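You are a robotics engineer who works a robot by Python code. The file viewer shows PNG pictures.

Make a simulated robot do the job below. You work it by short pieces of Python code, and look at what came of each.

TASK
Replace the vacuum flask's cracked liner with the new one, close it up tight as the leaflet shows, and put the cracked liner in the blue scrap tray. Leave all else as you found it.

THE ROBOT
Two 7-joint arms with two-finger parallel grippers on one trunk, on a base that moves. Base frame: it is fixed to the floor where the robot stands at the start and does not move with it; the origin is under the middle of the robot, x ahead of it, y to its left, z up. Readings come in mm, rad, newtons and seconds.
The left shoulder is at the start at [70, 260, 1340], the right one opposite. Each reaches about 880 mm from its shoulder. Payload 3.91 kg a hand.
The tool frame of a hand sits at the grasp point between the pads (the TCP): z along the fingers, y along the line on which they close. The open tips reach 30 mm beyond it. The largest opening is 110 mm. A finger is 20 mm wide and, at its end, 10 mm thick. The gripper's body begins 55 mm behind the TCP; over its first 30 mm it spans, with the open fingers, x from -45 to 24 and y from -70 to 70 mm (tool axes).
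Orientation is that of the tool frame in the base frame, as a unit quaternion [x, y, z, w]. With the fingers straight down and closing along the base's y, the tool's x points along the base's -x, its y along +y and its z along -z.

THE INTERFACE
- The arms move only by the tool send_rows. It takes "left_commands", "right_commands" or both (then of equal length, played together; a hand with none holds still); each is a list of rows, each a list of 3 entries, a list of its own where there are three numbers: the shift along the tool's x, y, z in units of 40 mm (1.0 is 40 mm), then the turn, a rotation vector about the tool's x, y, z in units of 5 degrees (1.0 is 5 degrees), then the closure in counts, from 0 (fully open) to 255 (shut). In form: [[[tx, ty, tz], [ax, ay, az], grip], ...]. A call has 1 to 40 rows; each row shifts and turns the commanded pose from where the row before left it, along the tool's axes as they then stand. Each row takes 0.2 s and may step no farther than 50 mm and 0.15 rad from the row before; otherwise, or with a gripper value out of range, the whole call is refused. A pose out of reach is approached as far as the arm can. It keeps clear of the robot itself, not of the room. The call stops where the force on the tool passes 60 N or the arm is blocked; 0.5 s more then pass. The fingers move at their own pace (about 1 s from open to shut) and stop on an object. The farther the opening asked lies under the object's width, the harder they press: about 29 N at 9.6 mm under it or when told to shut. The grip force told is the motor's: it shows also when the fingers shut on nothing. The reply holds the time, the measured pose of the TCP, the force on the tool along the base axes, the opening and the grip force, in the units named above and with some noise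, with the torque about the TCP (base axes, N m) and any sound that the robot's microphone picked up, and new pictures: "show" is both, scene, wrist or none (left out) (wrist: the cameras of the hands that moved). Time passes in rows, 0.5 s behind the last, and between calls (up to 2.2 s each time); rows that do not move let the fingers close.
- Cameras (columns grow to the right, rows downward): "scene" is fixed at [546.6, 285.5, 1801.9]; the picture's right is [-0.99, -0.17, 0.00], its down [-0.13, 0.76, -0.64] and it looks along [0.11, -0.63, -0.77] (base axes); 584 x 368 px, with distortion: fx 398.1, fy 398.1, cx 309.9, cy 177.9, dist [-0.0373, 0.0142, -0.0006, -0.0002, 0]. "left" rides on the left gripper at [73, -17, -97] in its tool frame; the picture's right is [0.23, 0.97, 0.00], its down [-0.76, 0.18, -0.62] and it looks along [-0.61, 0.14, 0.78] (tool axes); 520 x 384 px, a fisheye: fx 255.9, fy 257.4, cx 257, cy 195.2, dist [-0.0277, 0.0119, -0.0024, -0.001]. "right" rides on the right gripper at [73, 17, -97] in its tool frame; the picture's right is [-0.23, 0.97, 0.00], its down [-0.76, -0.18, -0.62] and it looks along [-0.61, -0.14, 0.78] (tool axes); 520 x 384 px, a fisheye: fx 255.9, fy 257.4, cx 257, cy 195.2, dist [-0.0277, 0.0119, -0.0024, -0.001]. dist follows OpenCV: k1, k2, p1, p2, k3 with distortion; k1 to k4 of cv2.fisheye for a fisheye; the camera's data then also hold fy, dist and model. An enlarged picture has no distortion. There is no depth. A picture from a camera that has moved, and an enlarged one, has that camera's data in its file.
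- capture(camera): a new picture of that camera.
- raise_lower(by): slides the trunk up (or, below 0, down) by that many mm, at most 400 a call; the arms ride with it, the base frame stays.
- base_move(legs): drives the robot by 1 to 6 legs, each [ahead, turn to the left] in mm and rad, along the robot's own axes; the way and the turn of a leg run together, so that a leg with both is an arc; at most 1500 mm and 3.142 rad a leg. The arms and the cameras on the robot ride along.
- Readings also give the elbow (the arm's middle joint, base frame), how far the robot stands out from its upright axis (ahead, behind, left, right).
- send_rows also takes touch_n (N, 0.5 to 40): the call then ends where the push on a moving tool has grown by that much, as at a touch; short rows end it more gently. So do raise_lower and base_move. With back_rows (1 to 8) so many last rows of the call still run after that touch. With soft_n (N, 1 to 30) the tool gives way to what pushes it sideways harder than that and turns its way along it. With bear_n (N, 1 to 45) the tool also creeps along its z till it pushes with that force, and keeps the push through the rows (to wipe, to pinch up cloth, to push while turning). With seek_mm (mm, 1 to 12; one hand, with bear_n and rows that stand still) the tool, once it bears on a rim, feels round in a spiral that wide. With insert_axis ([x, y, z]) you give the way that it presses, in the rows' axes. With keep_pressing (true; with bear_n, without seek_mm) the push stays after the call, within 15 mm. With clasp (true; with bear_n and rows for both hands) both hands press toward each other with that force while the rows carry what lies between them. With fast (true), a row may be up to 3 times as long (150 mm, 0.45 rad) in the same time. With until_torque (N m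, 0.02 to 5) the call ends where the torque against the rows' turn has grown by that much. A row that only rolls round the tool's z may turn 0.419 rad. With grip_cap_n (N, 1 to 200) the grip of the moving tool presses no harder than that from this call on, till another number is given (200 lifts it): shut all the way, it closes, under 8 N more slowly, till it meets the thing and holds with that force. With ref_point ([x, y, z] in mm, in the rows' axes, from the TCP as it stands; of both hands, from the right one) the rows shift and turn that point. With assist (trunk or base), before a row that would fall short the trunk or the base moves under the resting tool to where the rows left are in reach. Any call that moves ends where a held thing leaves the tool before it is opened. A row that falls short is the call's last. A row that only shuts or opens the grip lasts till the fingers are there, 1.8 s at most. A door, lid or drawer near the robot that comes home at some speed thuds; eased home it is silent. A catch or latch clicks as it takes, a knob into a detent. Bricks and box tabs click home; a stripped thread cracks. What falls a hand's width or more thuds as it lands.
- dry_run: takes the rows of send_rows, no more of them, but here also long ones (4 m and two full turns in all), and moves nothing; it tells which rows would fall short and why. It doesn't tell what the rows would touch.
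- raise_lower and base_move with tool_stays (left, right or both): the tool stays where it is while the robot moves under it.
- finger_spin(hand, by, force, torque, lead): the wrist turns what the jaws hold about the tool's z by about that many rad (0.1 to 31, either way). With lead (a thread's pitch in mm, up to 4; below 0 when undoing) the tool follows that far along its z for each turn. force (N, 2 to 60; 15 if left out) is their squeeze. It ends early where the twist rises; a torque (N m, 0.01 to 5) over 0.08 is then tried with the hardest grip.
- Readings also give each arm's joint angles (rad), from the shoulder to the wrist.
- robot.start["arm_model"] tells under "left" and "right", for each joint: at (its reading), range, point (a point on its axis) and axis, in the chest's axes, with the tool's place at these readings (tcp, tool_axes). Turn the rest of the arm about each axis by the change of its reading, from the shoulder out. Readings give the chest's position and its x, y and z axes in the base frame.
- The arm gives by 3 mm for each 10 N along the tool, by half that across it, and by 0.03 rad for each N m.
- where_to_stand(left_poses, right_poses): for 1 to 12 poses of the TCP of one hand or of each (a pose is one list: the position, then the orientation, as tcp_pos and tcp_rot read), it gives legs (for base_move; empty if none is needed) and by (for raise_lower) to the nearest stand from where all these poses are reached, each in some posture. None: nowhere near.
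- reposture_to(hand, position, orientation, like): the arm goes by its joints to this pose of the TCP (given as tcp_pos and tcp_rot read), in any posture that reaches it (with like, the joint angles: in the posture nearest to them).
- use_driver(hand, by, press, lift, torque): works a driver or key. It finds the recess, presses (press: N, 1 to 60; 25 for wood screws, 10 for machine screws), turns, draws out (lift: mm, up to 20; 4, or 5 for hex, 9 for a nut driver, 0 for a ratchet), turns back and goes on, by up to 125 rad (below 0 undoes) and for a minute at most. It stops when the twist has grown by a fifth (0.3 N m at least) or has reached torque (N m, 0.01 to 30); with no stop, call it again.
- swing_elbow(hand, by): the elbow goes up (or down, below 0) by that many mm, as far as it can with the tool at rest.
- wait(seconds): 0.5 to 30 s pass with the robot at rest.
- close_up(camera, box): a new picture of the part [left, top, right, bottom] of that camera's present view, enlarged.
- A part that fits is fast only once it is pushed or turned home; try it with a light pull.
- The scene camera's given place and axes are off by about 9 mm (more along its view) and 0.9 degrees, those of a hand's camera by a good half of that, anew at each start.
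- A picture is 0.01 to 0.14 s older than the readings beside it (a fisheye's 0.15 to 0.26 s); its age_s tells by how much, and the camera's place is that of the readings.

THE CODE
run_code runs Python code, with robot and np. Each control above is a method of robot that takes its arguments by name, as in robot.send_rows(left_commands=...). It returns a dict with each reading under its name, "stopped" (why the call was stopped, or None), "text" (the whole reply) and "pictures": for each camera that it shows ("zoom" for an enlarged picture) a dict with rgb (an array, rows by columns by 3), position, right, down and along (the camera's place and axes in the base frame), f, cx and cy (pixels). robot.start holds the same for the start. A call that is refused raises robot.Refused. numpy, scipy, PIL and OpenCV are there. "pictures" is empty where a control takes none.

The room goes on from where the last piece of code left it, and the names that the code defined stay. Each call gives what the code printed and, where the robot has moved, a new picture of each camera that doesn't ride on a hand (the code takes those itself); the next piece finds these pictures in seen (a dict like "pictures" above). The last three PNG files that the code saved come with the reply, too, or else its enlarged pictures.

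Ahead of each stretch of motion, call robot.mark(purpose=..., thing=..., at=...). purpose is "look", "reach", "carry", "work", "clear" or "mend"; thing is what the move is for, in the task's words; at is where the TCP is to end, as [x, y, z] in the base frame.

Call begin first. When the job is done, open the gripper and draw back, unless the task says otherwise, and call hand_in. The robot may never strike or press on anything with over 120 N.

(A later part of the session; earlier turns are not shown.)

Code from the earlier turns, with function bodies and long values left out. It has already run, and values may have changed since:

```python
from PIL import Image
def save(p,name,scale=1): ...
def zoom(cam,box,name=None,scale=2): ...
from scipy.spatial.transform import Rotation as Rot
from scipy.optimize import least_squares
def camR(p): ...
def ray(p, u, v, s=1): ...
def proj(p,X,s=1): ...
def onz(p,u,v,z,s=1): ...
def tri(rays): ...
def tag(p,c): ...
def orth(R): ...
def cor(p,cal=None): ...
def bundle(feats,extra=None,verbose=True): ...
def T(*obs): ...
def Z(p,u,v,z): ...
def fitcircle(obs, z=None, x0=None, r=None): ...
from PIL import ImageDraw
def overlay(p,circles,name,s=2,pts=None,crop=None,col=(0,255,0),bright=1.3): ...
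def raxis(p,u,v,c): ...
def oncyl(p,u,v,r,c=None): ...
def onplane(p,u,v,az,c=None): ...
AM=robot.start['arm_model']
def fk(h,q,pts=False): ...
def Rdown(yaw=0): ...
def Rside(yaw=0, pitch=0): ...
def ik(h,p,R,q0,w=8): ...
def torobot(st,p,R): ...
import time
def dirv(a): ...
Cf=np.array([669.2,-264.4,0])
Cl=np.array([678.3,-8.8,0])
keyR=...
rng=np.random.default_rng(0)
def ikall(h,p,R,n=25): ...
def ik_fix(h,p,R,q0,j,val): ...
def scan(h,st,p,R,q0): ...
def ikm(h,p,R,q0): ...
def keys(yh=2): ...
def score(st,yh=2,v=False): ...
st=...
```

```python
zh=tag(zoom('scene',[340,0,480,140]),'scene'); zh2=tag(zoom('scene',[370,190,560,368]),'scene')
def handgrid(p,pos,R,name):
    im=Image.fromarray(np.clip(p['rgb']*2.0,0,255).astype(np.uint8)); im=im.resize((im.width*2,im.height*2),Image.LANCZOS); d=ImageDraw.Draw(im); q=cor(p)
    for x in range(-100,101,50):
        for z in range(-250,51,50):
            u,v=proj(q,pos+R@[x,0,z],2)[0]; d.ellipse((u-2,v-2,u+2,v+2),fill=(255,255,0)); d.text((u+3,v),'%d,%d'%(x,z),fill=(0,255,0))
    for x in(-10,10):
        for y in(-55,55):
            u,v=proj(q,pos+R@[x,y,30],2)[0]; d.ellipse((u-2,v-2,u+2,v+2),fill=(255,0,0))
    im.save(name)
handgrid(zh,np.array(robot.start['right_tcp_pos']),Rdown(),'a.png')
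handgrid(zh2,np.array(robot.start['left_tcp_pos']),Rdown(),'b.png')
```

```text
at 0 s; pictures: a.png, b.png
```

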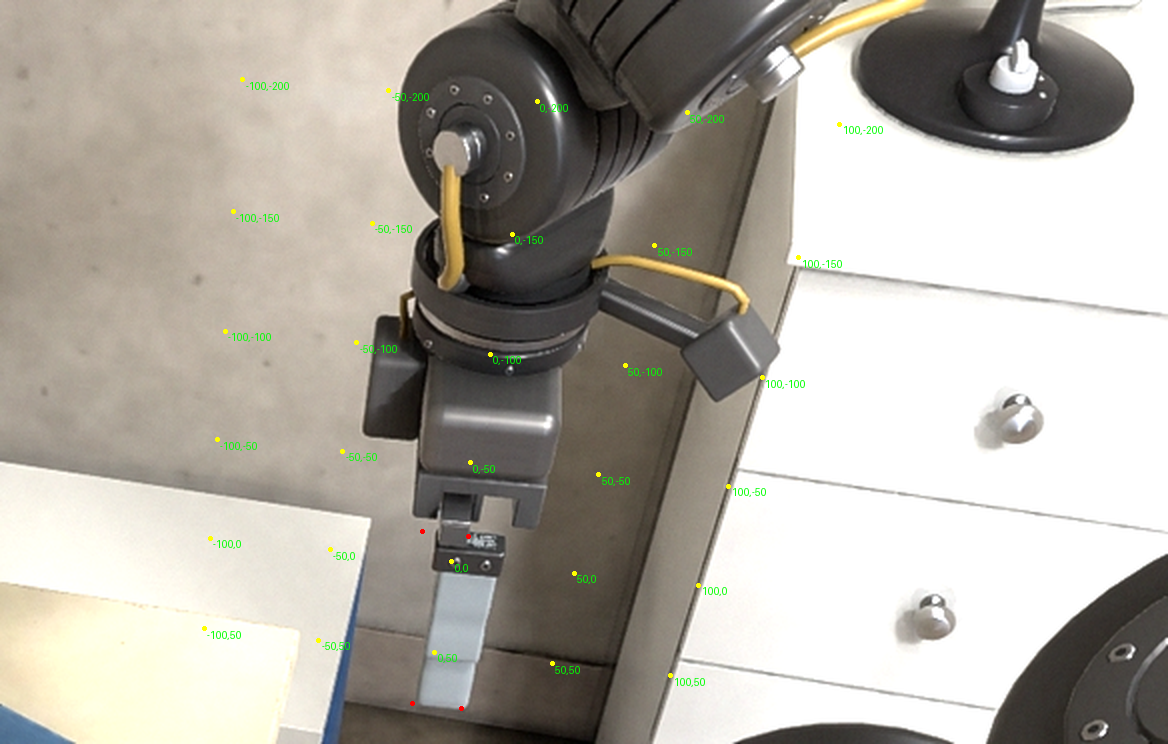

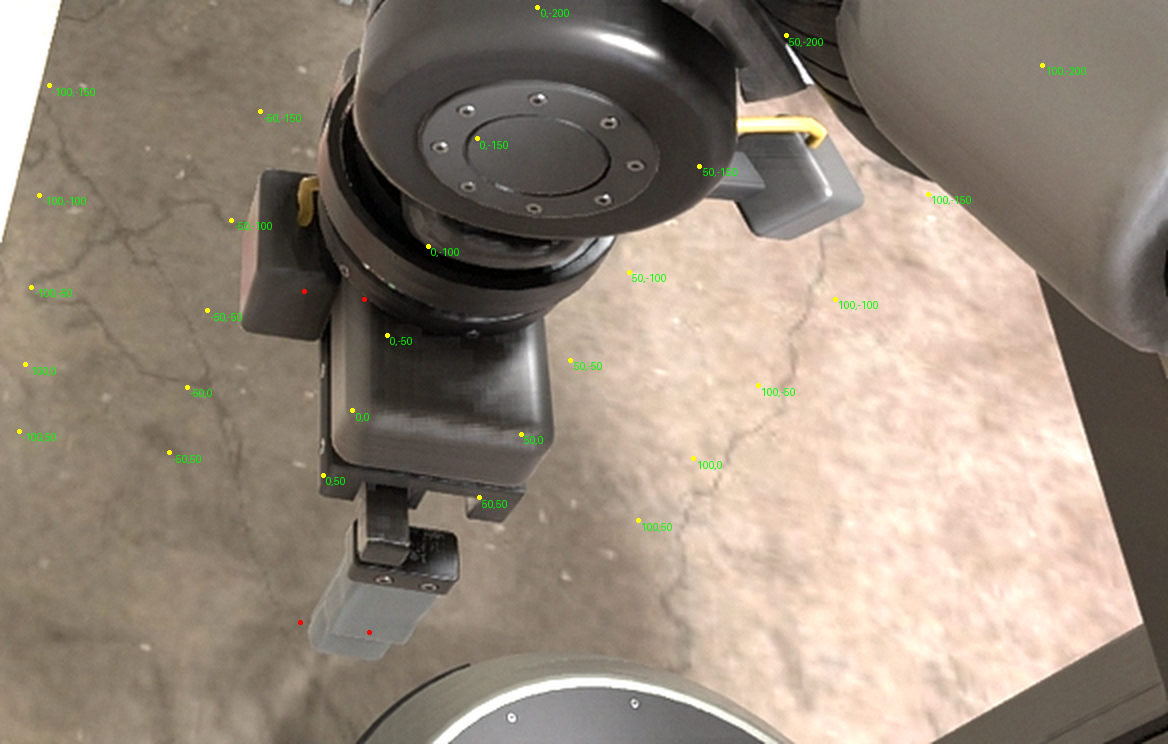

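```python
from scipy.spatial.transform import Slerp
from scipy.interpolate import CubicSpline, PchipInterpolator
LAST=dict(robot.start)
def pose(h,r=None):
    r=r or LAST; return np.array(r[h+'_tcp_pos'],float),Rot.from_quat(r[h+'_tcp_rot']).as_matrix()
def quat(R): return Rot.from_matrix(R).as_quat().tolist()
CMD={h:pose(h) for h in('left','right')}; GRIP={'left':0,'right':0}
def g(w): return int(np.clip(round((110-w)/110*255),0,255))
def torows(start,poses,grips):
    p,R=start; rows=[]
    for (P,Q),gr in zip(poses,grips):
        rows.append([(R.T@(P-p)/40).tolist(),(np.degrees(Rot.from_matrix(R.T@Q).as_rotvec())/5).tolist(),int(gr)]); p,R=P,Q
    return rows
def path(start,wps,v=35,w=0.12,n=None,blend=25,ease=True):
    """dense poses through waypoints (corners rounded), eased at both ends"""
    W=[start]+[(np.array(p,float),R) for p,R in wps]
    cost=[max(np.linalg.norm(b[0]-a[0])/v,Rot.from_matrix(a[1].T@b[1]).magnitude()/w,1e-6) for a,b in zip(W,W[1:])]
    s=np.r_[0,np.cumsum(cost)]; Pp=np.array([a[0] for a in W]); sl=Slerp(s,Rot.from_matrix([a[1] for a in W]))
    def pos(x):
        b=blend/v
        for i in range(1,len(W)-1):
            bb=min(b,cost[i-1]/2,cost[i]/2)
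            if abs(x-s[i])<bb:
                A=np.array([np.interp(s[i]-bb,s,Pp[:,k]) for k in range(3)]); B=np.array([np.interp(s[i]+bb,s,Pp[:,k]) for k in range(3)]); t=(x-s[i]+bb)/(2*bb)
                return (1-t)**2*A+2*t*(1-t)*Pp[i]+t*t*B
        return np.array([np.interp(x,s,Pp[:,k]) for k in range(3)])
    if n is None: n=int(np.ceil(s[-1]+(2 if ease else 0)))
    n=max(n,1); wt=np.ones(n)
    if ease and n>=4:
        wt[0]=wt[-1]=0.3; wt[1]=wt[-2]=0.7
    xs=np.minimum(np.cumsum(wt)/wt.sum()*s[-1],s[-1])
    return [(pos(x),sl(x).as_matrix()) for x in xs]
def brief(r,hs=('left','right')):
    print('t',r['time'],'stopped',r['stopped'])
    for h in hs:
        print(' ',h,np.array(r[h+'_tcp_pos']),'F',r[h+'_force'],'M',r[h+'_moment'],'w',r[h+'_grip_width'],'gf',r[h+'_grip_force'],'q',np.array(r[h+'_joint angles']))
    known=('time','left_','right_','trunk travel','robot x','stands out','chest')
    for l in r['text'].split('\n'):
        if not l.startswith(known): print('  >',l)
def send(left=None,right=None,gl=None,gr=None,quiet=False,**kw):
    """left/right: lists of poses; gl/gr: a count or a list of counts"""
    global LAST
    D={'left':(left,gl),'right':(right,gr)}; n=max(len(x[0]) for x in D.values() if x[0]); a={}; end={}
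    for h,(P,G) in D.items():
        if not P: continue
        P=list(P)+[P[-1]]*(n-len(P))
        G=GRIP[h] if G is None else G
        G=[G]*n if np.isscalar(G) else list(G)+[G[-1]]*(n-len(G))
        a[h+'_commands']=torows(CMD[h],P,G); end[h]=(P[-1],G[-1])
    r=getattr(robot,'send_rows')(**a,**kw); LAST=r
    for h,(P,G) in end.items():
        GRIP[h]=G
        CMD[h]=pose(h) if (r['stopped'] or 'bear_n' in kw or 'soft_n' in kw) else P
    if not quiet: brief(r,list(end))
    return r
def dry(left=None,right=None):
    a={}
    if left: a['left_commands']=torows(CMD['left'],left,[GRIP['left']]*len(left))
    if right: a['right_commands']=torows(CMD['right'],right,[GRIP['right']]*len(right))
    print(robot.dry_run(**a)['text'])
ST=(202,-74,-20,0)
kR,kL=keys(2)
kR[2]=('ring',Cf-18*dirv(15)+[0,0,1120],Rside(15,25))
kR[1]=('pre',np.array([540,-268,935.]),Rside(2,5))
pl=lambda ks:[list(map(float,torobot(ST,p,R)[0]))+quat(torobot(ST,p,R)[1]) for n,p,R in ks]
print(robot.where_to_stand(left_poses=pl(kL),right_poses=pl(kR))['text'])
for n,p,R in kR[:5]:
    q,e,m=ikm('right',*torobot((202,-74,-20,1340),p,R),np.array([0.4,0.15,-1.41,1.38,0.9,-0.18,-2.68])); print(n,q,round(e,1),round(m,2),fk('right',q,True)[2][3].round())
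```

```text
legs: [[0.0, -0.785], [106.1, 0.0], [0.0, 0.785]]
by: -100.0
hold [ 0.26  0.29 -1.52  1.43  1.05 -0.08 -2.65] 0.0 0.35 [ 166. -339. -358.]
pre [ 0.24  0.45 -1.68  1.93  1.25 -0.24 -2.98] 0.0 0.02 [ 150. -396. -345.]
ring [ 1.45  0.51 -1.98  2.32  0.09 -1.19 -1.54] 0.0 0.2 [ 410. -421.  -53.]
park [ 0.19  0.46 -1.27  1.46  0.95  0.02 -2.55] 0.0 0.45 [ 144. -403. -344.]
new [ 0.65 -0.01 -1.84  1.45  0.75 -0.28 -2.5 ] 0.0 0.39 [ 292. -227. -306.]
at 0 s; pictures: scene
```

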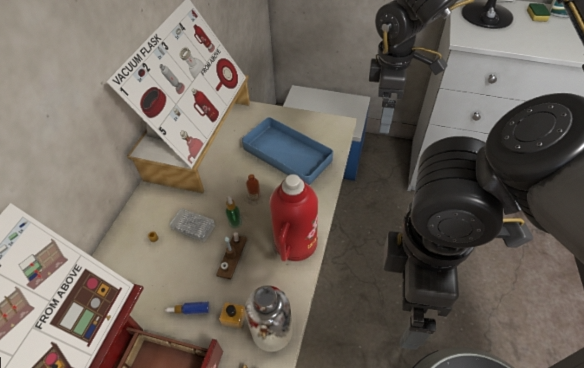

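```python
for k in kR: print(k[0],robot.where_to_stand(right_poses=pl([k]))['text'].replace('\n',' '))
for k in kL: print(k[0],robot.where_to_stand(left_poses=pl([k]))['text'].replace('\n',' '))
for k in kR:
    print('---',k[0]); p,R=torobot(ST,k[1],k[2])
    dry(right=[(np.array([480,-380,1200.]),Rdown(90)),(np.array([480,-300,1150.]),Rdown(180)),(p,R)])
```

```text
hold legs: [] by: 0.0
pre legs: [] by: 0.0
ring legs: [] by: 0.0
park legs: [] by: 0.0
new legs: [] by: 0.0
tray legs: [[150.0, 0.0]] by: 0.0
neck legs: [] by: 0.0
up legs: [[75.0, 0.0]] by: 0.0
stop legs: [] by: 0.0
--- hold
right hand would fall short: row 3 (row 3: joint 1, 2 at its end (1 is at the shoulder); short by 283.0 mm and 1.134 rad; another posture of the arm reaches the last pose; with assist the robot looks for a place from which the rows are in reach)
--- pre
right hand would fall short: row 3 (row 3: joint 1, 2 at its end (1 is at the shoulder); short by 223.0 mm and 1.03 rad; another posture of the arm reaches the last pose; with assist the robot looks for a place from which the rows are in reach)
--- ring
right hand would fall short: row 3 (row 3: joint 1, 2 at its end (1 is at the shoulder); short by 142.0 mm and 0.646 rad; another posture of the arm reaches the last pose; with assist the robot looks for a place from which the rows are in reach)
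--- park
right hand would fall short: row 3 (row 3: joint 1, 2 at its end (1 is at the shoulder); short by 205.0 mm and 1.012 rad; another posture of the arm reaches the last pose; with assist the robot looks for a place from which the rows are in reach)
--- new
right hand would fall short: row 3 (row 3: joint 1, 2 at its end (1 is at the shoulder); short by 421.0 mm and 1.361 rad; another posture of the arm reaches the last pose; with assist the robot looks for a place from which the rows are in reach)
--- tray
right hand would fall short: row 3 (row 3: joint 1, 2 at its end (1 is at the shoulder); short by 225.0 mm and 0.105 rad; another posture of the arm reaches the last pose; with assist the robot looks for a place from which the rows are in reach)
at 0 s; pictures: scene
```

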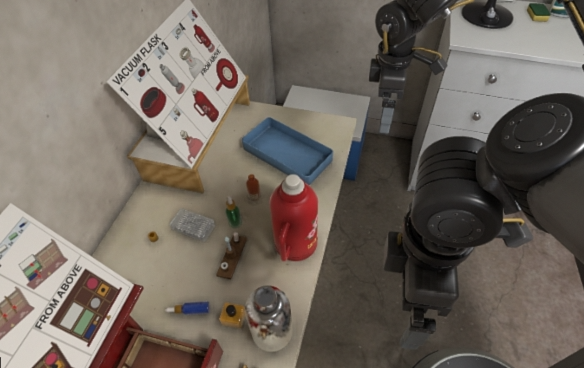

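```python
def pls(st,ks): return [list(map(float,torobot(st,p,R)[0]))+quat(torobot(st,p,R)[1]) for n,p,R in ks]
def okk(st):
    o=[]
    for h,ks in(('right',kR),('left',kL)):
        for k in ks:
            t=robot.where_to_stand(**{h+'_poses':pls(st,[k])})
            if not(t.get('legs')==[] and t.get('by')==0): o.append(k[0])
    return o
t=time.time()
for st in [(220,-100,-20,0),(220,-130,-20,0),(220,-100,-25,0),(240,-80,-25,0),(240,-100,-20,0),(220,-130,-20,-40),(200,-160,-20,0),(220,-100,-25,-50),(250,-110,-25,0)]:
    print(st,okk(st),score(st[:3]+(1340+st[3],)))
print(time.time()-t)
```

```text
(220, -100, -20, 0) ['tray'] hold 0/0.30  pre 0/0.17  ring 3/-0.62  park 0/0.39  new 0/0.35  tray 0/0.36  neck 0/0.34  up 0/0.30  stop 0/0.44
(220, -130, -20, 0) ['new', 'tray'] hold 0/0.27  pre 0/0.14  ring 4/-0.67  park 0/0.35  new 0/0.27  tray 0/0.29  neck 0/0.41  up 0/0.38  stop 0/0.43
(220, -100, -25, 0) ['tray'] hold 0/0.34  pre 0/0.20  ring 1/-0.49  park 0/0.42  new 0/0.29  tray 0/0.43  neck 0/0.44  up 0/0.39  stop 0/0.43
(240, -80, -25, 0) ['tray'] hold 0/0.33  pre 0/0.20  ring 1/-0.54  park 0/0.43  new 0/0.35  tray 0/0.45  neck 0/0.38  up 0/0.35  stop 0/0.43
(240, -100, -20, 0) ['tray'] hold 0/0.27  pre 0/0.14  ring 2/-0.61  park 0/0.37  new 0/0.36  tray 0/0.23  neck 0/0.33  up 0/0.31  stop 0/0.44
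(220, -130, -20, -40) ['tray'] hold 0/0.17  pre 0/0.02  ring 10/-0.78  park 0/0.26  new 0/0.28  tray 0/0.11  neck 0/0.42  up 0/0.32  stop 0/0.42
(200, -160, -20, 0) ['new', 'tray'] hold 0/0.29  pre 0/0.14  ring 2/-0.62  park 0/0.33  new 0/0.18  tray 0/0.37  neck 0/0.46  up 0/0.39  stop 0/0.43
(220, -100, -25, -50) ['tray'] hold 0/0.23  pre 0/0.07  ring 7/-0.71  park 0/0.33  new 0/0.30  tray 0/0.33  neck 0/0.45  up 0/0.31  stop 0/0.42
(250, -110, -25, 0) ['tray'] hold 0/0.28  pre 0/0.15  ring 4/-0.66  park 0/0.37  new 0/0.29  tray 0/0.30  neck 0/0.44  up 0/0.37  stop 0/0.43
32.593942642211914
at 0 s; pictures: scene
```

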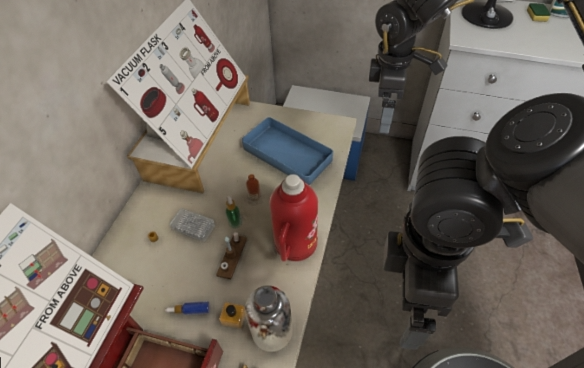

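```python
st=(225,-90,-24,1340)
print(score(st,v=True))
p,R=kR[5][1:]
for q,m in ikall('right',*torobot(st,p,R),n=20): print(q,round(m,2),fk('right',q,True)[2][3].round())
scan('right',st,p,R,ikm('right',*torobot(st,p,R),np.array([1.14,-0.01,-0.3,0.5,-0.4,-1.51,-2.28]))[0])
for nm,RR,pp in [('far',R,p),('far-40',Rside(-40,90),p),('far-15',Rside(-15,90),p),('near',Rside(152,90),p),('far,80',Rside(-28,80),p),('far closer',R,p-30*dirv(-28))]:
    for dz in (0,-60):
        print(nm,dz,robot.where_to_stand(right_poses=pls(st[:3]+(dz,),[(0,pp,RR)]))['text'].replace('\n',' '))
```

```text
hold [ 0.27  0.25 -1.6   1.43  1.07 -0.09 -2.67] [ 167. -324. -361.]
pre [ 0.2   0.35 -1.65  1.63  1.15 -0.07 -2.8 ] [ 138. -359. -360.]
ring [ 0.64  0.16 -1.63  2.26  1.54 -0.88 -3.52] [ 293. -291. -305.]
park [ 0.21  0.43 -1.36  1.47  0.97  0.02 -2.58] [ 150. -392. -347.]
new [ 0.61 -0.07 -1.86  1.44  0.73 -0.27 -2.55] [ 277. -203. -313.]
tray [ 0.94  0.06 -0.    0.6  -0.93 -1.52 -2.19] [ 394. -283. -197.]
neck [ 1.98 -0.   -2.07  1.76 -1.01  0.31  0.08] [422. 231. 138.]
up [ 2.57 -0.05 -2.12  1.5  -1.04  1.03 -0.13] [288. 216. 308.]
stop [ 1.54  0.4  -2.1   1.68 -1.03 -0.09 -0.4 ] [429. 382. -26.]
hold 0/0.33  pre 0/0.20  ring 1/-0.52  park 0/0.42  new 0/0.33  tray 0/0.46  neck 0/0.40  up 0/0.35  stop 0/0.43
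[ 1.02  0.09 -0.14  0.46 -1.05 -1.38 -2.03] 0.41 [ 407. -291. -171.]
[ 1.41  0.06 -2.28  0.51 -1.02  0.51 -0.84] 0.28 [ 441. -258.  -80.]
[ 1.4  -0.13  2.23  0.46  1.06  0.5   1.11] 0.27 [ 439. -236.  -85.]
[ 0.97 -0.14  0.01  0.54  0.99 -1.47  2.34] 0.26 [ 396. -206. -186.]
(225, -90, -24, 1340) target in chest [ 673.94 -235.22 -428.  ]
    [ 0.94  0.06 -0.    0.6  -0.93 -1.52 -2.19] elbow [ 394. -283. -197.]
    [ 1.09  0.11 -0.3   0.34 -1.12 -1.22 -1.93] elbow [ 419. -291. -147.]
    [ 1.22  0.07 -0.6   0.1  -1.13 -0.91 -1.88] elbow [ 435. -270. -105.]
    [ 0.94  0.06 -0.    0.6  -0.93 -1.52 -2.19] elbow [ 394. -283. -197.]
far 0 legs: [[75.0, 0.0]] by: -100.0
far -60 legs: [[75.0, 0.0]] by: -100.0
far-40 0 legs: [[75.0, 0.0]] by: -100.0
far-40 -60 legs: [[75.0, 0.0]] by: -100.0
far-15 0 legs: [[75.0, 0.0]] by: -100.0
far-15 -60 legs: [[75.0, 0.0]] by: -100.0
near 0 legs: [[75.0, 0.0]] by: -100.0
near -60 legs: [[75.0, 0.0]] by: -100.0
far,80 0 legs: [[75.0, 0.0]] by: 0.0
far,80 -60 legs: [[75.0, 0.0]] by: 0.0
far closer 0 legs: [[75.0, 0.0]] by: 0.0
far closer -60 legs: [[75.0, 0.0]] by: 0.0
at 0 s; pictures: scene
```

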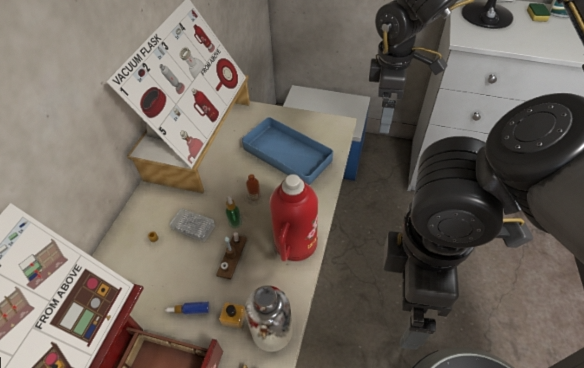

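```python
ST=(232,-102,-24,0)
pre=(np.array([548,-269,912.]),Rside(2,10))
q1,e,m=ikm('right',*torobot(ST[:3]+(1340,),*pre),np.array([0.4,0.15,-1.41,1.38,0.9,-0.18,-2.68])); print(q1,e,m)
q0=np.array(robot.start['right_joint angles'])
for t in np.linspace(0,1,11):
    P,Q,J=fk('right',q0+(q1-q0)*t,True); print(round(t,1),(P+[0,0,1340]).round(),'z',Q[:,2],'elbow',(J[3]+[0,0,1340]).round(),'wrist',(J[5]+[0,0,1340]).round())
print(torobot(ST,*pre)[0])
```

```text
[ 0.26  0.37 -1.79  1.89  1.28 -0.32 -2.99] 0.008483439787756739 0.008927620625292843
0.0 [ 486. -404. 1239.] z [-0.  0. -1.] elbow [ 266. -503. 1556.] wrist [ 486. -404. 1429.]
0.1 [ 483. -463. 1194.] z [ 0.14  0.16 -0.98] elbow [ 216. -561. 1520.] wrist [ 458. -494. 1380.]
0.2 [ 472. -501. 1138.] z [ 0.29  0.3  -0.91] elbow [ 169. -604. 1468.] wrist [ 417. -558. 1310.]
0.3 [ 459. -511. 1074.] z [ 0.45  0.4  -0.8 ] elbow [ 127. -630. 1402.] wrist [ 374. -587. 1226.]
0.4 [ 446. -493. 1010.] z [ 0.59  0.46 -0.67] elbow [  96. -638. 1327.] wrist [ 334. -580. 1137.]
0.5 [ 436. -447.  953.] z [ 0.71  0.48 -0.52] elbow [  78. -628. 1249.] wrist [ 302. -537. 1053.]
0.6 [ 429. -378.  910.] z [ 0.79  0.46 -0.4 ] elbow [  74. -601. 1174.] wrist [ 278. -466.  985.]
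0.7 [ 420. -294.  884.] z [ 0.85  0.43 -0.3 ] elbow [  82. -558. 1106.] wrist [ 258. -376.  941.]
0.8 [ 407. -201.  878.] z [ 0.88  0.41 -0.23] elbow [ 101. -503. 1050.] wrist [ 240. -278.  921.]
0.9 [ 387. -108.  888.] z [ 0.89  0.4  -0.19] elbow [ 128. -438. 1010.] wrist [ 217. -185.  925.]
1.0 [357. -24. 912.] z [ 0.89  0.43 -0.17] elbow [ 158. -368.  987.] wrist [ 188. -106.  945.]
[356.61 -24.03 912.  ]
at 0 s; pictures: none, as the robot has not moved
```

```python
ST=(226,-98,-25,0)
pre=(Cf-100*dirv(2)+[0,0,888],Rside(2,3))
pp,RR=torobot(ST,*pre)
q1,e,m=ikm('right',*torobot(ST[:3]+(1340,),*pre),np.array([0.4,0.15,-1.41,1.38,0.9,-0.18,-2.68])); print(q1,e,m,pp)
robot.mark(purpose='reach',thing="vacuum flask's base",at=pre[0].tolist())
r=robot.reposture_to(hand='right',position=pp.tolist(),orientation=quat(RR),like=q1.tolist()); LAST=r; brief(r); print(r['chest position'],r['right_elbow'],r['stands out'])
CMD['right']=pose('right')
tr=lambda L:[torobot(ST,p,R) for p,R in L]
hold=(Cf-52*dirv(2)+[0,0,861],Rside(2,2))
ring=(Cf-20*dirv(10)+[0,0,1085],Rside(10,25)); ringup=(ring[0]+[0,0,35],ring[1])
park=(np.array([625,-405,872.]),Rside(0,25))
old=(Cf-12*dirv(2)+[0,0,975],Rside(2,0)); oldup=(old[0]+[0,0,55],old[1])
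tray=(np.array([745,-579,912.]),Rside(-28,90)); trayup=(tray[0]+[-30,15,110],tray[1])
new=(Cl-12*dirv(25)+[0,0,970],Rside(25,0))
dry(right=tr([hold,ring,ringup,(ringup[0]+[-40,-130,0],park[1]),park,(park[0]+[-60,0,80],Rside(0,10)),(old[0]-[70,0,0],old[1]),old,oldup,trayup,tray]))
```

```text
[ 0.24  0.32 -1.7   1.65  1.16 -0.14 -2.82] 0.0018661595648609506 0.18374666316325605 [382.9  -8.9 888. ]
t 6.1 stopped None
  left [ 454.    58.6 1330.4] F [-0.2, -0.6, 0.2] M [0.04, -0.03, 0.04] w 110.1 gf 0.1 q [ 2.51  0.1  -2.07  1.79 -0.98  0.83 -3.01]
  right [383.2  -8.8 888.2] F [0.1, 0.0, -0.4] M [0.0, -0.01, -0.02] w 110.0 gf 0.0 q [ 0.22  0.32 -1.65  1.66  1.13 -0.12 -2.83]
[0.7, 0.9, 1339.9] [147.1, -348.8, 980.8] [501.0, 284.0, 341.0, 414.0]
right hand would fall short: row 3, 4, 10 (row 3: joint 5, 7 at its end (1 is at the shoulder); short by 24.0 mm and 0.0 rad; another posture of the arm reaches the last pose; with assist the robot looks for a place from which the rows are in reach)
at 6 s; pictures: scene
```

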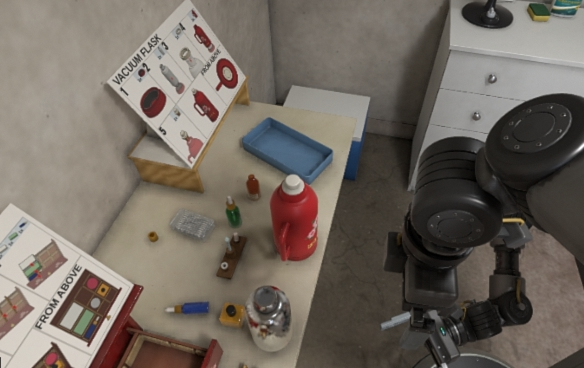

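```python
def dr(name,L):
    try:
        t=robot.dry_run(right_commands=torows(CMD['right'],tr(L),[0]*len(L)))['text']
    except robot.Refused as e: t=str(e)
    print(name,':',t[:170])
for yaw,pit in [(10,25),(25,25),(40,15),(10,35),(25,35),(10,45),(25,45),(40,30)]:
    ring=(Cf-20*dirv(yaw)+[0,0,1085],Rside(yaw,pit)); ringup=(ring[0]+[0,0,35],ring[1])
    park=(np.array([625,-405,872.]),Rside(yaw,pit))
    dr(str((yaw,pit)),[hold,(Cf-70*dirv(yaw)+[0,0,1000],ring[1]),ring,ringup,(ringup[0]+[-40,-130,-20],park[1]),park,(park[0]+[-50,0,80],Rside(2,20)),(old[0]-[70,0,0],Rside(2,10)),old,oldup])
for tu in ([-30,15,110],[-20,10,60],[-60,30,90]):
    dr('tray',[hold,old,oldup,(np.array([680,-430,1030.]),Rside(-10,40)),(tray[0]+tu,Rside(-28,80)),(tray[0]+[0,0,40],tray[1]),tray,(tray[0]+[0,0,40],tray[1]),(np.array([640,-430,1000.]),Rside(-10,50)),(np.array([540,-250,970.]),Rside(15,10)),(new[0]-80*dirv(25),new[1]),new,(new[0]+[0,0,55],new[1]),oldup,old,hold])
```

```text
(10, 25) : right hand would fall short: row 4, 8 (row 4: joint 5, 7 at its end (1 is at the shoulder); short by 24.0 mm and 0.0 rad; another posture of the arm reaches the last pose
(25, 25) : right hand would fall short: row 8 (row 8: joint 5, 7 at its end (1 is at the shoulder); short by 32.0 mm and 0.035 rad; another posture of the arm reaches the last pose;
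(40, 15) : right hand would fall short: row 8 (row 8: joint 5, 7 at its end (1 is at the shoulder); short by 35.0 mm and 0.035 rad; another posture of the arm reaches the last pose;
(10, 35) : right hand would fall short: row 5, 6, 7, 8 (row 5: joint 7 at its end (1 is at the shoulder); short by 138.0 mm and 0.0 rad; another posture of the arm reaches the last 
(25, 35) : right hand would fall short: row 8 (row 8: joint 5, 7 at its end (1 is at the shoulder); short by 34.0 mm and 0.035 rad; another posture of the arm reaches the last pose;
(10, 45) : right hand would fall short: row 3, 4, 5, 6, 7, 8, 9, 10 (row 3: the arm would meet the robot's body; short by 39.0 mm and 0.0 rad; another posture of the arm reaches the
(25, 45) : right hand would fall short: row 8 (row 8: joint 5, 7 at its end (1 is at the shoulder); short by 35.0 mm and 0.035 rad; another posture of the arm reaches the last pose;
(40, 30) : right hand would fall short: row 8 (row 8: joint 5, 7 at its end (1 is at the shoulder); short by 36.0 mm and 0.035 rad; another posture of the arm reaches the last pose;
tray : right hand would fall short: row 5, 9 (row 5: the arm would meet the robot's body; short by 117.0 mm and 0.628 rad; another posture of the arm reaches the last pose; with
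tray : right hand would fall short: row 9 (row 9: the arm would meet the robot's body; short by 94.0 mm and 0.384 rad; another posture of the arm reaches the last pose; with ass
tray : right hand would fall short: row 5 (row 5: the arm would meet the robot's body; short by 101.0 mm and 0.628 rad; another posture of the arm reaches the last pose; with as
at 6 s; pictures: scene
```

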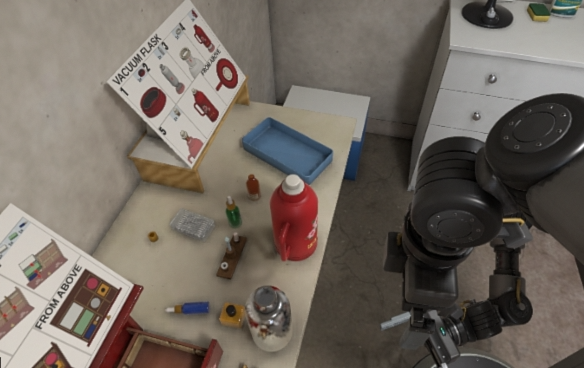

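```python
def toworld(st,p,R):
    x,y,th,zc=st; Rz=Rot.from_euler('z',th,degrees=True).as_matrix()
    return Rz@p+[x,y,zc],Rz@R
STz=ST[:3]+(1340,)
old=(Cf-12*dirv(22)+[0,0,975],Rside(22,0)); oldup=(old[0]+[0,0,55],old[1])
qa,e,m=ikm('right',*torobot(STz,*oldup),np.array([0.6,0.15,-1.8,1.7,1.0,-0.18,-2.6])); print(qa,e,m)
trayup=(tray[0]+[0,0,60],tray[1])
for seed in ([1.41,0.06,-2.0,0.7,-1.02,0.3,-1.0],[1.0,0.09,-0.14,0.6,-1.05,-1.38,-2.03]):
    qb,e,m=ikm('right',*torobot(STz,*trayup),np.array(seed)); print(qb,e,m)
    L=[toworld(STz,*fk('right',qa+(qb-qa)*t)) for t in np.linspace(0,1,7)]
    for P,Q in L: print(P.round(),'z',Q[:,2],'x',Q[:,0])
    dr('tray',[hold,old]+L+[tray]+L[::-1]+[(new[0]-80*dirv(25),new[1]),new,(new[0]+[0,0,55],new[1]),oldup,old,hold])
```

```text
[ 0.76  0.45 -1.83  1.95  0.85 -0.37 -2.57] 0.00031420960980578814 0.4319497486808359
[ 1.54  0.11 -2.19  0.71 -1.11  0.44 -0.8 ] 0.0008724868697743026 0.35489037340148366
[ 658. -269. 1030.] z [ 0.93  0.37 -0.  ] x [ 0. -0.  1.]
[ 682. -232.  975.] z [ 0.79  0.59 -0.14] x [0.11 0.09 0.99]
[ 703. -242.  910.] z [ 0.63  0.67 -0.39] x [0.33 0.22 0.92]
[ 724. -302.  861.] z [ 0.46  0.6  -0.66] x [0.6  0.33 0.73]
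[ 742. -396.  850.] z [ 0.3   0.4  -0.87] x [0.86 0.28 0.43]
[ 751. -497.  890.] z [ 0.15  0.17 -0.97] x [ 0.99 -0.01  0.15]
[ 745. -579.  972.] z [ 0.  0. -1.] x [ 0.88 -0.47  0.  ]
tray : right hand would fall short: row 19 (row 19: the arm would meet the robot's body; short by 16.0 mm and 0.0 rad; another posture of the arm reaches the last pose; with ass
[ 0.99 -0.02  0.21  0.67 -1.16 -1.77 -2.04] 0.002428048824865696 0.23262615873683012
[ 658. -269. 1030.] z [ 0.93  0.37 -0.  ] x [ 0. -0.  1.]
[ 775. -331. 1043.] z [ 0.98  0.16 -0.15] x [0.13 0.12 0.98]
[ 851. -435. 1060.] z [ 0.94 -0.13 -0.33] x [0.34 0.08 0.94]
[ 869. -539. 1060.] z [ 0.76 -0.35 -0.56] x [ 0.55 -0.11  0.83]
[ 841. -605. 1036.] z [ 0.49 -0.37 -0.79] x [ 0.71 -0.36  0.6 ]
[ 791. -615. 1000.] z [ 0.21 -0.21 -0.95] x [ 0.81 -0.51  0.29]
[ 745. -579.  972.] z [-0.  0. -1.] x [ 0.88 -0.47 -0.  ]
tray : every row is in reach
at 6 s; pictures: scene
```

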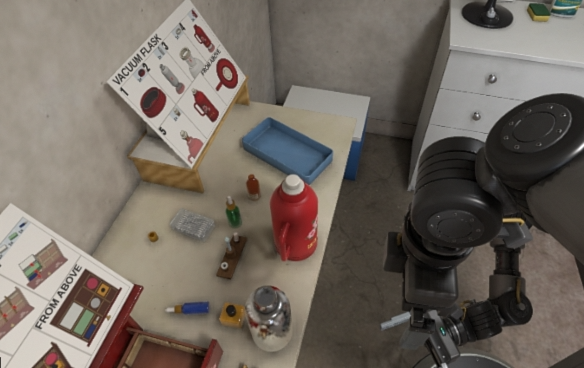

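```python
R1=tag(robot.capture(camera='right')['pictures']['right'],'right')
zr3=tag(zoom('right',[100,0,420,200]),'right')
robot.mark(purpose='reach',thing="vacuum flask's base",at=pre[0].tolist())
r=robot.base_move(legs=[[30,-0.436],[215,0]]); LAST=r; brief(r); print(r['robot x, y, heading'],r['chest position'],r['chest axes'])
CMD={h:pose(h) for h in('left','right')}
R2=tag(robot.capture(camera='right')['pictures']['right'],'right'); L2=tag(robot.capture(camera='left')['pictures']['left'],'left')
save(R1,'c.png',2); save(R2,'a.png',2); save(L2,'b.png',2)
```

```text
t 9.1 stopped None
  left [ 657.8 -232.5 1332. ] F [-0.7, -0.1, 0.1] M [-0.01, -0.04, 0.02] w 110.1 gf 0.0 q [ 2.51  0.1  -2.07  1.78 -0.98  0.83 -3.01]
  right [ 565.3 -264.2  890.5] F [0.4, 0.4, 0.1] M [-0.04, -0.01, 0.0] w 110.0 gf 0.1 q [ 0.21  0.32 -1.65  1.66  1.13 -0.12 -2.83]
[222.1, -98.6, -0.433] [221.5, -95.3, 1340.3] [[0.9076, -0.4199, 0.0027], [0.4199, 0.9076, 0.0], [-0.0024, 0.0011, 1.0]]
at 9 s; pictures: scene, c.png, a.png, b.png
```

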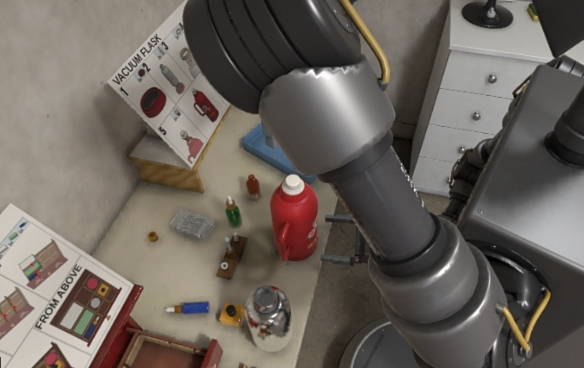

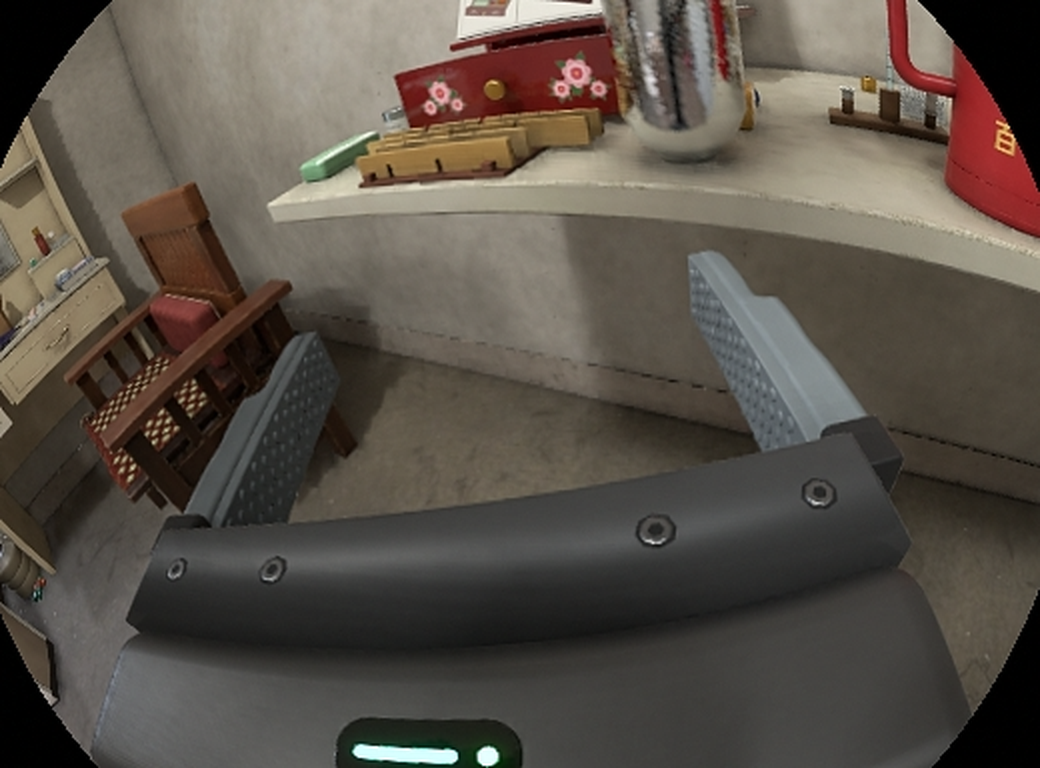

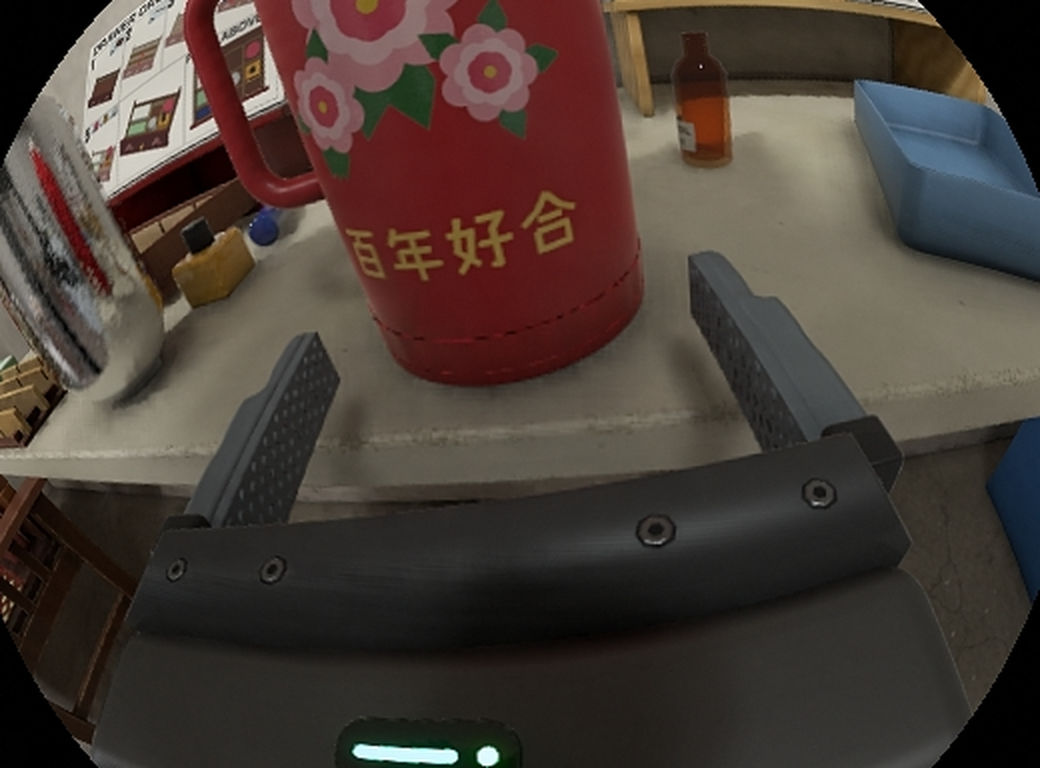

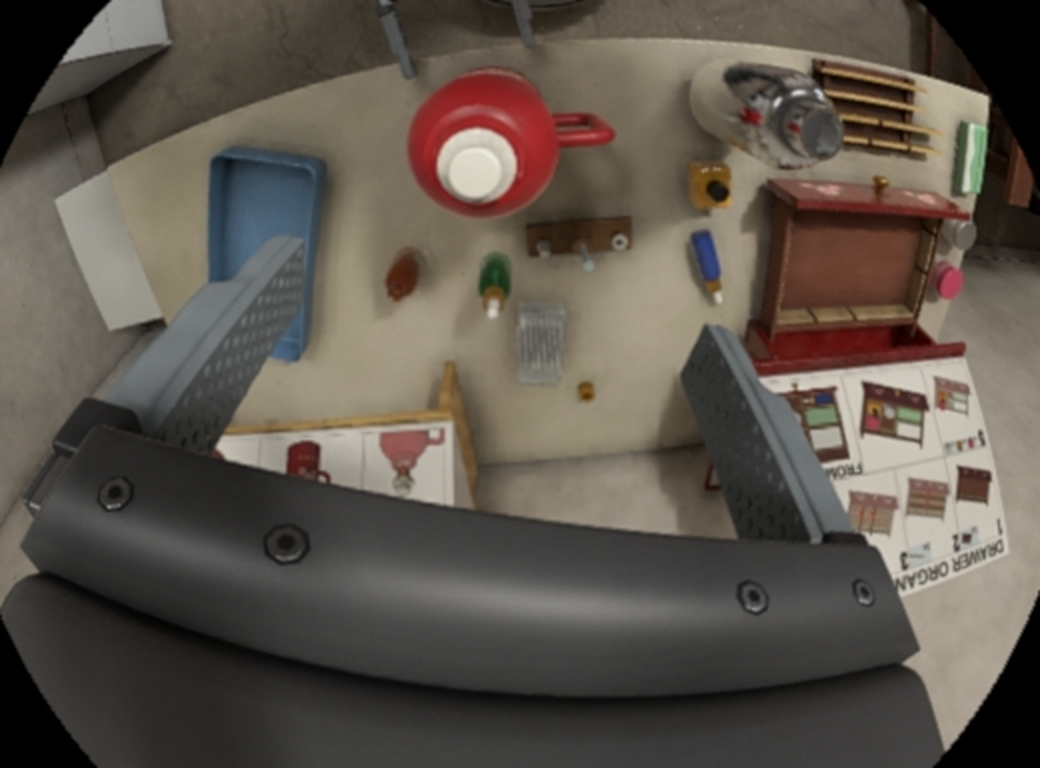

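```python
zr4=tag(zoom('right',[130,70,400,230],'a.png'),'right')
zl4=tag(zoom('left',[180,0,330,130],'b.png'),'left')
zs4=tag(zoom('scene',[265,170,365,275],'c.png'),'scene')
P4={h:pose(h) for h in('left','right')}
for z in (zr4,zl4,zs4): print({k:v for k,v in z.items() if k!='rgb'},z['rgb'].shape)
```

```text
{'position': array([ 474.1, -284.5,  966.8]), 'right': array([ 0.03, -0.97, -0.23]), 'down': array([-0.67,  0.15, -0.73]), 'along': array([ 0.74,  0.17, -0.65]), 'f': 397.7, 'cx': 240.4, 'cy': 350.8, 'age_s': 0.228, 'cam': 'right'} (520, 520, 3)
{'position': array([ 582.6, -218.9, 1430.1]), 'right': array([0.2 , 0.98, 0.  ]), 'down': array([ 0.76, -0.16,  0.63]), 'along': array([ 0.61, -0.13, -0.78]), 'f': 666.5, 'cx': 267.3, 'cy': 683.4, 'age_s': 0.246, 'cam': 'left'} (520, 520, 3)
{'position': array([ 546.6,  285.5, 1801.9]), 'right': array([-0.99, -0.17,  0.  ]), 'down': array([-0.13,  0.76, -0.64]), 'along': array([ 0.11, -0.63, -0.77]), 'f': 1406.3, 'cx': 273.9, 'cy': 27.9, 'age_s': 0.093, 'cam': 'scene'} (372, 584, 3)
at 9 s; pictures: a.png, b.png, c.png
```

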